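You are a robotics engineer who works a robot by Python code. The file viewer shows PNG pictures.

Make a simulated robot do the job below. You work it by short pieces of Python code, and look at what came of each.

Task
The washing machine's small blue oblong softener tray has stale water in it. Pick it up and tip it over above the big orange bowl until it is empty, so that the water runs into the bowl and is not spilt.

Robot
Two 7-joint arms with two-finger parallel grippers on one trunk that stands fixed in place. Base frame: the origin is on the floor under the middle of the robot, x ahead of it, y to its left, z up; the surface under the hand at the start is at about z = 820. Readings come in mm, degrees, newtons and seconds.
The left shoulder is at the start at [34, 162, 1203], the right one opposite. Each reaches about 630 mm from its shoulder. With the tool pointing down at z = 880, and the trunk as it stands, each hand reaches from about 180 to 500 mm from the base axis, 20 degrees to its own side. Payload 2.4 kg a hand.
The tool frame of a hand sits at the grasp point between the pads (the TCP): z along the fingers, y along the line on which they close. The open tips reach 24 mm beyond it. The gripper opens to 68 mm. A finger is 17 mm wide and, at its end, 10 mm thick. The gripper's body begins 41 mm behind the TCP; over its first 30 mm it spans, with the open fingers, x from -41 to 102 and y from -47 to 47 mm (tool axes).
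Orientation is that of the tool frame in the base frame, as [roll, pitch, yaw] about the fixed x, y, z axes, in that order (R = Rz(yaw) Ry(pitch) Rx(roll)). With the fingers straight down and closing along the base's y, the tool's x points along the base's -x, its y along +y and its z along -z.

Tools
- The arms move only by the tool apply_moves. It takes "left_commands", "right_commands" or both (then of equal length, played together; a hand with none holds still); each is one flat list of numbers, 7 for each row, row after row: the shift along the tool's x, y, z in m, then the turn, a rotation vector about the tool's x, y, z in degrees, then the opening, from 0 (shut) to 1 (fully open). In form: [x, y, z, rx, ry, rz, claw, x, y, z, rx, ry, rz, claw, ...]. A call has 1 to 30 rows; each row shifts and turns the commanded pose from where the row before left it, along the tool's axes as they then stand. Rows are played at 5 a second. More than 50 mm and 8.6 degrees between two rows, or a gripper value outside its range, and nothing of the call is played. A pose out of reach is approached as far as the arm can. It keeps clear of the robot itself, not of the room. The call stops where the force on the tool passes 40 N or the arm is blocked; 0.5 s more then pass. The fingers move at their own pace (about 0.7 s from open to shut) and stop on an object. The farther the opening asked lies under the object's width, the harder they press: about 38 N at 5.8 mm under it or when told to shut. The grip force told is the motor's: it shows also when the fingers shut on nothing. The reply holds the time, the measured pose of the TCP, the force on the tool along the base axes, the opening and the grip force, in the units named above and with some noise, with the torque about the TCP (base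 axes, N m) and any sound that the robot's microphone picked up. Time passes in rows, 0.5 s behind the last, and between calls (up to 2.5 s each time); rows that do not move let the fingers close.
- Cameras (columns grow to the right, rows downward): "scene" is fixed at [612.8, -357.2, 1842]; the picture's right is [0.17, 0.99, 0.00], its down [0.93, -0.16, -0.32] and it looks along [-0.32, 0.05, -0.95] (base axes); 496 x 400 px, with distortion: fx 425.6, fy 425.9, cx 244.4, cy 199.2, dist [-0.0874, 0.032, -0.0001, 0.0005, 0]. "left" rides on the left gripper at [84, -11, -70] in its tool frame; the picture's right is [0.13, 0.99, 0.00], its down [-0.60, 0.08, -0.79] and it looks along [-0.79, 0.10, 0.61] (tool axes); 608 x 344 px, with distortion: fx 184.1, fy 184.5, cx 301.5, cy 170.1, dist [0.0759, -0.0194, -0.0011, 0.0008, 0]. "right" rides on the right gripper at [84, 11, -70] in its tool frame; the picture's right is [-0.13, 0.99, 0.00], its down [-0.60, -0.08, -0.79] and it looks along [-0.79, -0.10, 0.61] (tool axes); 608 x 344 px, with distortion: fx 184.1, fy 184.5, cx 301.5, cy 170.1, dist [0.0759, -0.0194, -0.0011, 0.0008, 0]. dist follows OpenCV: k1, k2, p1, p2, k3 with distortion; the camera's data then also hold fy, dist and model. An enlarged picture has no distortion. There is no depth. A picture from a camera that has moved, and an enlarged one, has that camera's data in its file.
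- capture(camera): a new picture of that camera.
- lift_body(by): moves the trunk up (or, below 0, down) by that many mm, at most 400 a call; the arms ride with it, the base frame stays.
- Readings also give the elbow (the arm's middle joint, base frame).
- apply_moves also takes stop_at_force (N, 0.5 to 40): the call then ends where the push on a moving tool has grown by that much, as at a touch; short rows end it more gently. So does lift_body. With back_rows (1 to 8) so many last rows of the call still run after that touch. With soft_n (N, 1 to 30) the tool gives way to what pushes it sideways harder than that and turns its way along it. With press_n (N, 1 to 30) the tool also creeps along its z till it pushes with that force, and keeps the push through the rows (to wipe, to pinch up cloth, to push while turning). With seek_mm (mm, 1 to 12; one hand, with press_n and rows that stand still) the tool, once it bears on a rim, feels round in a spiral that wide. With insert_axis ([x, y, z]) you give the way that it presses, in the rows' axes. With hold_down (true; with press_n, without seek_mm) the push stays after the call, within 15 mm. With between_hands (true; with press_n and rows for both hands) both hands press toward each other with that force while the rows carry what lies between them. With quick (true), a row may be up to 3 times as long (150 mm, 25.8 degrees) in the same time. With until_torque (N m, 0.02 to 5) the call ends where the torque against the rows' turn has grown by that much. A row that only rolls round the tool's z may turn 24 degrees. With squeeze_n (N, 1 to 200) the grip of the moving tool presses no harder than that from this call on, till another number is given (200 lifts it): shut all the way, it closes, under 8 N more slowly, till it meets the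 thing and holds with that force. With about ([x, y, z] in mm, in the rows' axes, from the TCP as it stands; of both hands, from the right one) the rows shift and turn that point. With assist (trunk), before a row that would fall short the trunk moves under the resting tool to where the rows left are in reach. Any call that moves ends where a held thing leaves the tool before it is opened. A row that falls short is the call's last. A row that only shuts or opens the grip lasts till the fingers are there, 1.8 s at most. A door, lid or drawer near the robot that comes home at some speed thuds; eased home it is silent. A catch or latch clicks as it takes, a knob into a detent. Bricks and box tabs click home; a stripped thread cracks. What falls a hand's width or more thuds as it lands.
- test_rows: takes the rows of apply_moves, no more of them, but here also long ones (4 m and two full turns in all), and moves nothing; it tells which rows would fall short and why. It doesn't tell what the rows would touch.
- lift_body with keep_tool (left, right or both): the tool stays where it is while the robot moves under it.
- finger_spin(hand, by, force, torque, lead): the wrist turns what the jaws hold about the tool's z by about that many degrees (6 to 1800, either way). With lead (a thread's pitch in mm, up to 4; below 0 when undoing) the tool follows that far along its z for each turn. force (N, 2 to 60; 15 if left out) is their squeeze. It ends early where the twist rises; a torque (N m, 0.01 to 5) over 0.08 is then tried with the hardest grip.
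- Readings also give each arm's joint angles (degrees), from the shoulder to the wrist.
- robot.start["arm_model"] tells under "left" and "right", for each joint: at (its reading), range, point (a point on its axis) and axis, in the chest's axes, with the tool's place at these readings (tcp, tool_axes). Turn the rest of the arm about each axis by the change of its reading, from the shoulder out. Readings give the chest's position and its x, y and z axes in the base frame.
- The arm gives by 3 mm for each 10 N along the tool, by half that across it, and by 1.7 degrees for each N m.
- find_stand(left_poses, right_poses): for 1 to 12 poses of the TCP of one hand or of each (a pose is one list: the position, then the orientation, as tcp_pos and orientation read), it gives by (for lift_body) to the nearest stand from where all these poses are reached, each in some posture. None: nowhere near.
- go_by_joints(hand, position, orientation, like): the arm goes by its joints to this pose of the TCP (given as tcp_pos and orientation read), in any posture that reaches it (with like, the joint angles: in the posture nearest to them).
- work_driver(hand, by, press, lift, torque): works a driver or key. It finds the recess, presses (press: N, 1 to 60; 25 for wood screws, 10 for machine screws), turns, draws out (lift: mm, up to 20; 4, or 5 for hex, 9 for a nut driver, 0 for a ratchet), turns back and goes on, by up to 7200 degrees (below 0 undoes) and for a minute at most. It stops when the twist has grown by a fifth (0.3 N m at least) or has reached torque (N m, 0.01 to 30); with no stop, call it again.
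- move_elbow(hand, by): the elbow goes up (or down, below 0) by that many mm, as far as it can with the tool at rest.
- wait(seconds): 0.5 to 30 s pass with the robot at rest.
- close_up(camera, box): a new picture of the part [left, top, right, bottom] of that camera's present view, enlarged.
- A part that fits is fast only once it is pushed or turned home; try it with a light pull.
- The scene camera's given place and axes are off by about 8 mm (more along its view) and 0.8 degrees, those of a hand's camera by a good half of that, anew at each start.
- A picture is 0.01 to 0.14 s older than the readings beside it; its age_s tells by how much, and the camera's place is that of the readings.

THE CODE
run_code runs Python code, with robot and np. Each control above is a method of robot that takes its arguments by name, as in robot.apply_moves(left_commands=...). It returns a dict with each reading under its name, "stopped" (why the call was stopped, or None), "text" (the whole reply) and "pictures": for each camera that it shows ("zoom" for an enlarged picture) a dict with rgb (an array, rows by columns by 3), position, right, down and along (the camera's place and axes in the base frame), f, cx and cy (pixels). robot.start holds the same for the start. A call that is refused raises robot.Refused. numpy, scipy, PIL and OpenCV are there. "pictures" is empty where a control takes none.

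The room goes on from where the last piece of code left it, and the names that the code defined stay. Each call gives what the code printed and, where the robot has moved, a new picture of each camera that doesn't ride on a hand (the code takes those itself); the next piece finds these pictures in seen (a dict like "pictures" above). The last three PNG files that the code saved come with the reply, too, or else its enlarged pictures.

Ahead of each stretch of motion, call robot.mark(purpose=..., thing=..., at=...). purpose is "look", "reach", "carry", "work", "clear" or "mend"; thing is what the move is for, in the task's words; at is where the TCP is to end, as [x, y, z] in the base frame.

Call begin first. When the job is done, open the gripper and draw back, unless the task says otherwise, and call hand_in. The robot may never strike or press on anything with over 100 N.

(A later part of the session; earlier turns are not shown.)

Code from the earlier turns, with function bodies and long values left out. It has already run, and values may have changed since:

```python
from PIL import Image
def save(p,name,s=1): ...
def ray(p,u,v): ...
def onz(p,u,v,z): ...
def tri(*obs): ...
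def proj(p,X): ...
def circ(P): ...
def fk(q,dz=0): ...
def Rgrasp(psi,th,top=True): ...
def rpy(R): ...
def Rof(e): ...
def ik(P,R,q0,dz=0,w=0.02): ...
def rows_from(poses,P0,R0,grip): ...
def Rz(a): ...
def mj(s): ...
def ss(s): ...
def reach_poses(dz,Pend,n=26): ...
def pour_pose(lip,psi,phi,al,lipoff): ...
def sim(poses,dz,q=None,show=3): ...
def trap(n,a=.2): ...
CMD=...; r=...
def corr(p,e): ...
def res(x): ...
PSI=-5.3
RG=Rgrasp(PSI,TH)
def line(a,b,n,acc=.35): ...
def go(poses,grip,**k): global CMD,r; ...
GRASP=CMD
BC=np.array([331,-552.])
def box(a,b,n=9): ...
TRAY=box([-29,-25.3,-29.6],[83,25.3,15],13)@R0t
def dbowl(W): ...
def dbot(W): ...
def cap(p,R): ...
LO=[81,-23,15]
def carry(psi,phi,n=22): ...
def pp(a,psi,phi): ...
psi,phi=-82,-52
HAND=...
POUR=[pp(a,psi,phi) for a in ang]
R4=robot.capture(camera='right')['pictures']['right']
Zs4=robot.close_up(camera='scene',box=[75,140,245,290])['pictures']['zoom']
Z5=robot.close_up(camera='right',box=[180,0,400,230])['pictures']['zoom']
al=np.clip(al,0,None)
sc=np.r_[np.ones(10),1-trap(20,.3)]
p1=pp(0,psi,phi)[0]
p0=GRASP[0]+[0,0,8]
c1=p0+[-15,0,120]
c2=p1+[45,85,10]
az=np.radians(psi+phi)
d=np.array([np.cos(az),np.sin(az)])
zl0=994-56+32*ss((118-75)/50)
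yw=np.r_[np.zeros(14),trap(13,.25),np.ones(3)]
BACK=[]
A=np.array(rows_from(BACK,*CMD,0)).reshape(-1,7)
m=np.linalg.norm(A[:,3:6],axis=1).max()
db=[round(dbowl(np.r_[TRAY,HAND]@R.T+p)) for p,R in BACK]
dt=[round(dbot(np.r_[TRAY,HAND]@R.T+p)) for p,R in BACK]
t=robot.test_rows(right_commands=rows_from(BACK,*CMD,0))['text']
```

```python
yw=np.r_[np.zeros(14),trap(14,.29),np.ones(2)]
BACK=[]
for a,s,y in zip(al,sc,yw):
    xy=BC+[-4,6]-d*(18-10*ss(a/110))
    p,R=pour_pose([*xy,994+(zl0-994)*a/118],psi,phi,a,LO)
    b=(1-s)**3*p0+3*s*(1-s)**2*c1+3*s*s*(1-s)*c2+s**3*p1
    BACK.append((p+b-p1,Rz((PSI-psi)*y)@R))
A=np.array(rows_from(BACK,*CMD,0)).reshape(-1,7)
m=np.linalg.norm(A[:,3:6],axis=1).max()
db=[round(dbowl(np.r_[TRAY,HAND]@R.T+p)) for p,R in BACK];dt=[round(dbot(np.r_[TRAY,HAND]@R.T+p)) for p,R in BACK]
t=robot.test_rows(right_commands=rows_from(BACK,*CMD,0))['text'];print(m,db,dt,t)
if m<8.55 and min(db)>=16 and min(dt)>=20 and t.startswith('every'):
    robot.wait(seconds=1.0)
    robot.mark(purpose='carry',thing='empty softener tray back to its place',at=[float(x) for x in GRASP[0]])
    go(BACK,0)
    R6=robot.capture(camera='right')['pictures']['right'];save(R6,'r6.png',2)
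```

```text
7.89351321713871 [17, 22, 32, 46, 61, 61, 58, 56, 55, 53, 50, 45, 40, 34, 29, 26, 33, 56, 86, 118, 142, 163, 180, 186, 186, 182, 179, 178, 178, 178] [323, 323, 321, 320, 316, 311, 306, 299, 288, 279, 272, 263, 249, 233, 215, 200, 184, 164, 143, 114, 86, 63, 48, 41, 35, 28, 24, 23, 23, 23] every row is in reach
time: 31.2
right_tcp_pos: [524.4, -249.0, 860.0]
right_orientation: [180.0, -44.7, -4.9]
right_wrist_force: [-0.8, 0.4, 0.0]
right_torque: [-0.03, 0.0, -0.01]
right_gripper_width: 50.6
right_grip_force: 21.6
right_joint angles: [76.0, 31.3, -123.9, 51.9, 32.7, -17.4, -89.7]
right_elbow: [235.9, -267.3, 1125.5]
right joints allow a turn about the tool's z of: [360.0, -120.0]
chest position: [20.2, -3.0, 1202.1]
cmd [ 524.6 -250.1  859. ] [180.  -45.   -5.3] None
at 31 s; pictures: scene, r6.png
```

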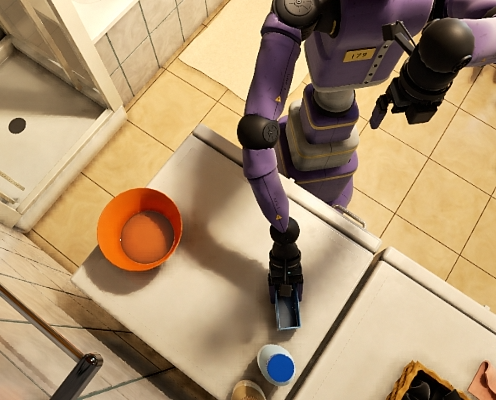

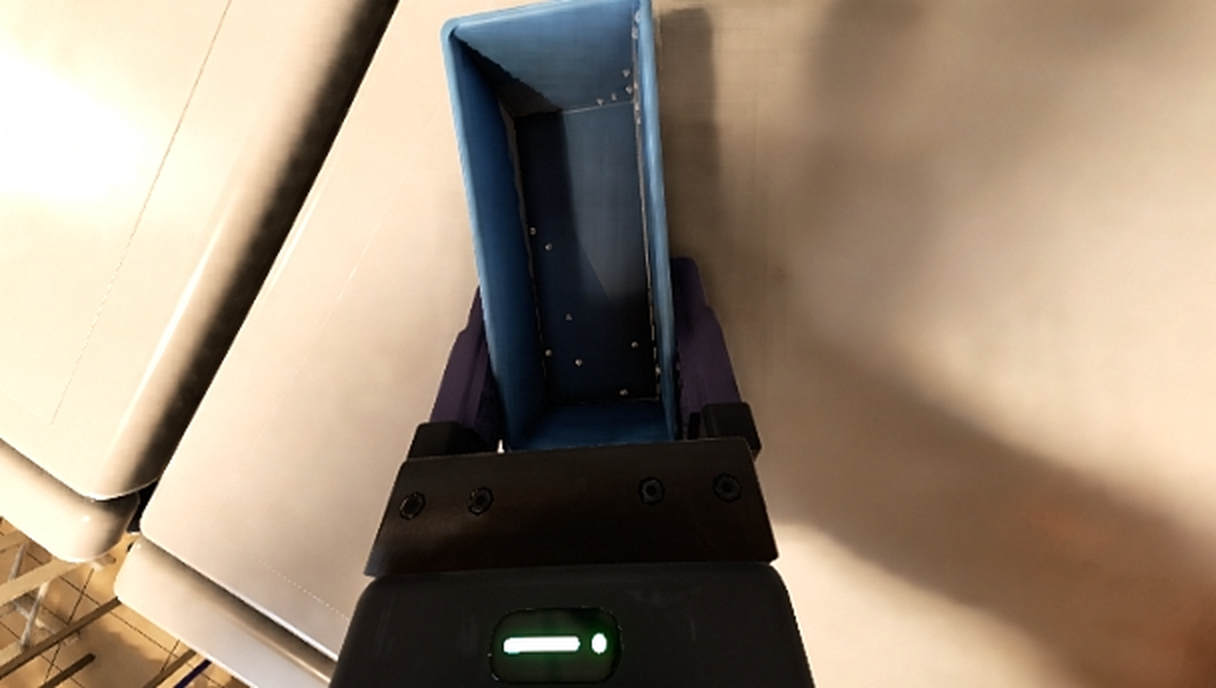

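```python
end=(GRASP[0]+[0,0,-1.0],GRASP[1])
go(line(CMD,end,4),0,stop_at_force=5)
if abs(r['right_tcp_pos'][2]-851.3)<2:
    if r['stopped']:CMD=(np.array(r['right_tcp_pos']),Rof(r['right_orientation']))
    a=CMD[0];b=a-70*RG[:,2];c=a+[-85,8,135]
    robot.mark(purpose='clear',thing='blue softener tray',at=[float(x) for x in c])
    ps=[CMD]*3+[((1-s)**2*a+2*s*(1-s)*b+s*s*c,CMD[1]) for s in trap(9,.35)]
    go(ps,1)
R7=robot.capture(camera='right')['pictures']['right'];save(R7,'r7.png',2)
save(robot.close_up(camera='scene',box=[60,120,390,400])['pictures']['zoom'],'zs7.png',2)
save(robot.close_up(camera='scene',box=[250,265,325,340])['pictures']['zoom'],'zt7.png',1)
```

```text
time: 32.7
right_tcp_pos: [524.1, -251.7, 851.5]
right_orientation: [-180.0, -45.1, -5.1]
right_wrist_force: [-0.2, 0.0, 0.0]
right_torque: [0.0, 0.01, 0.01]
right_gripper_width: 50.6
right_grip_force: 21.6
right_joint angles: [73.7, 30.5, -122.3, 49.1, 30.6, -16.2, -88.9]
right_elbow: [232.6, -263.3, 1119.1]
right joints allow a turn about the tool's z of: [360.0, -120.0]
chest position: [20.4, -3.1, 1202.1]
stopped in row 4 (right hand): the force on the tool changed by as much as was asked; the commanded pose now lies on the row's line, as far along as the tool got
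cmd [ 524.6 -250.1  850. ] [180.  -45.   -5.3] stopped in row 4 (right hand): the force on the tool changed by as much as was asked; the commanded pose now lies on the row's line, as far along as the tool got
time: 36.4
right_tcp_pos: [435.7, -241.8, 987.6]
right_orientation: [-179.7, -45.1, -5.1]
right_wrist_force: [0.4, -0.6, -0.9]
right_torque: [-0.01, -0.03, -0.02]
right_gripper_width: 68.2
right_grip_force: 0.2
right_joint angles: [99.3, 62.3, -121.1, 111.1, 31.7, -47.9, -95.4]
right_elbow: [166.0, -363.8, 1204.1]
right joints allow a turn about the tool's z of: [360.0, -90.0]
chest position: [19.8, -2.5, 1204.0]
cmd [ 439.1 -243.7  986.5] [180.  -45.1  -5.1] None
at 36 s; pictures: scene, r7.png, zs7.png, zt7.png
```

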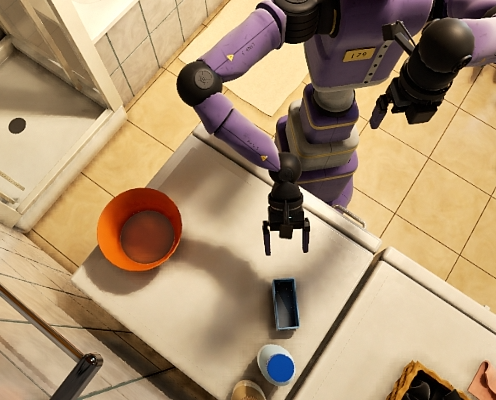

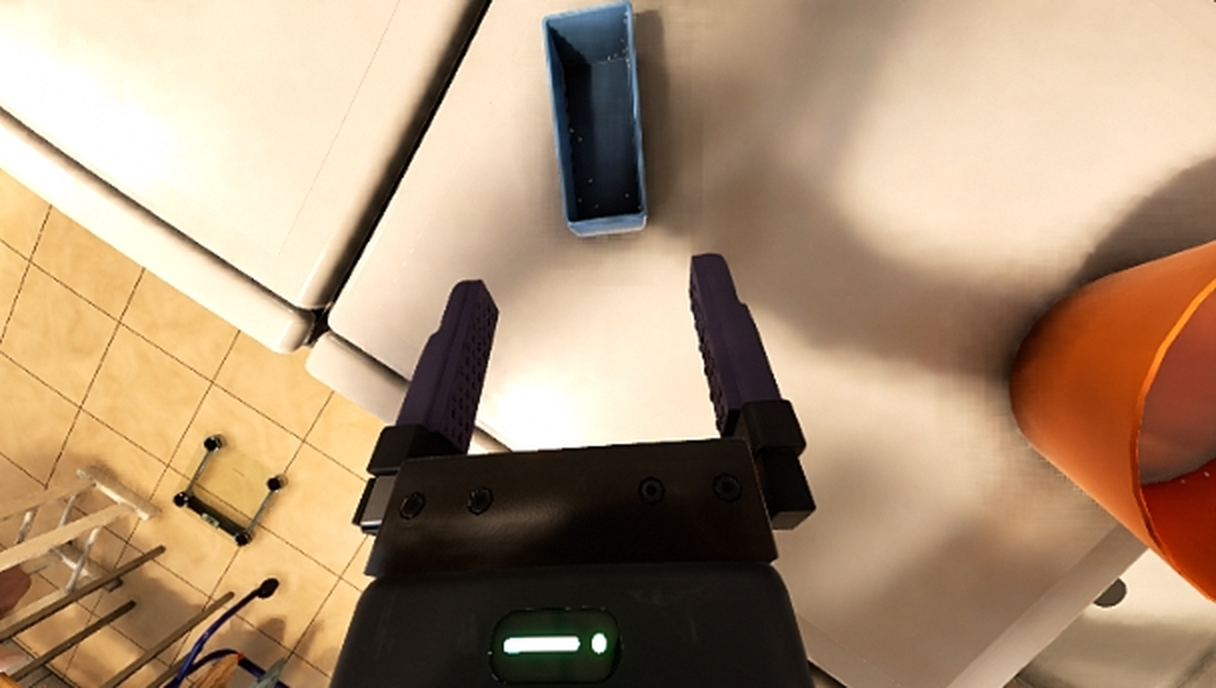

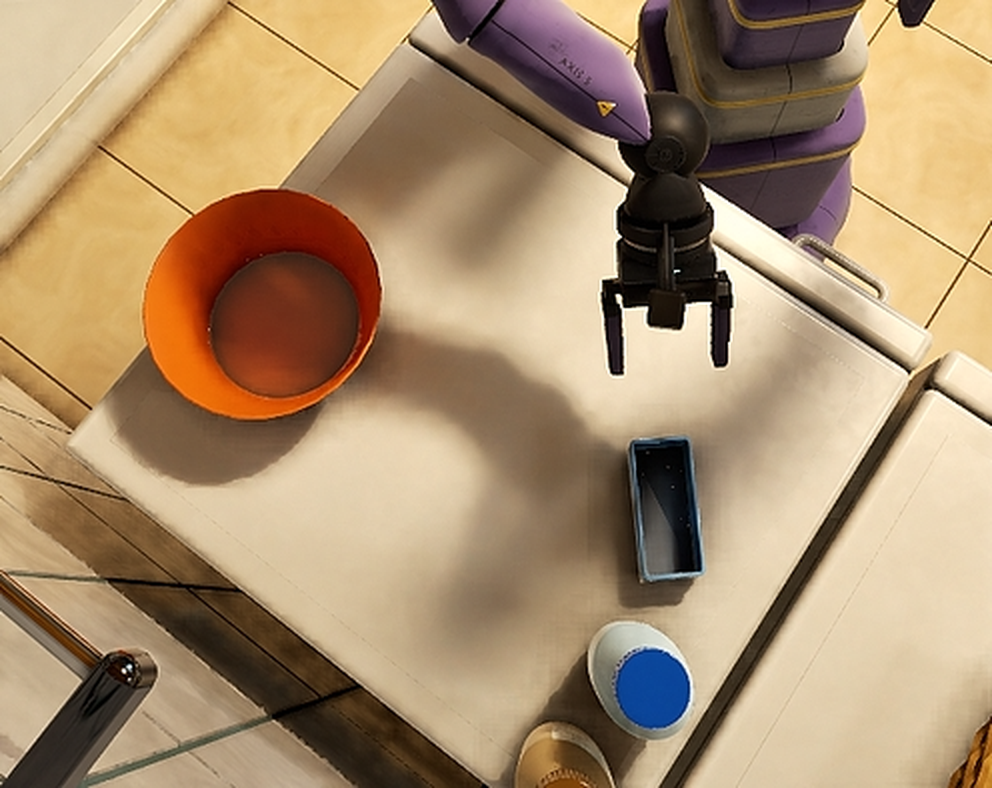

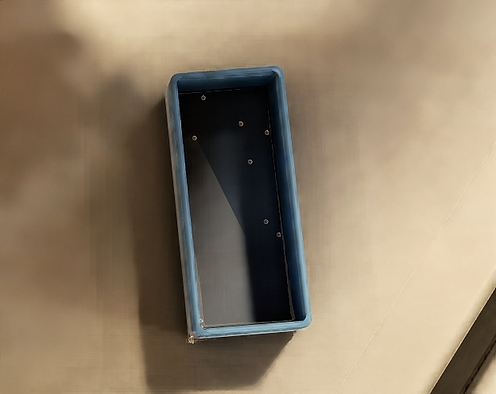

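Request:
hand_in()

```text
Handed in.
```

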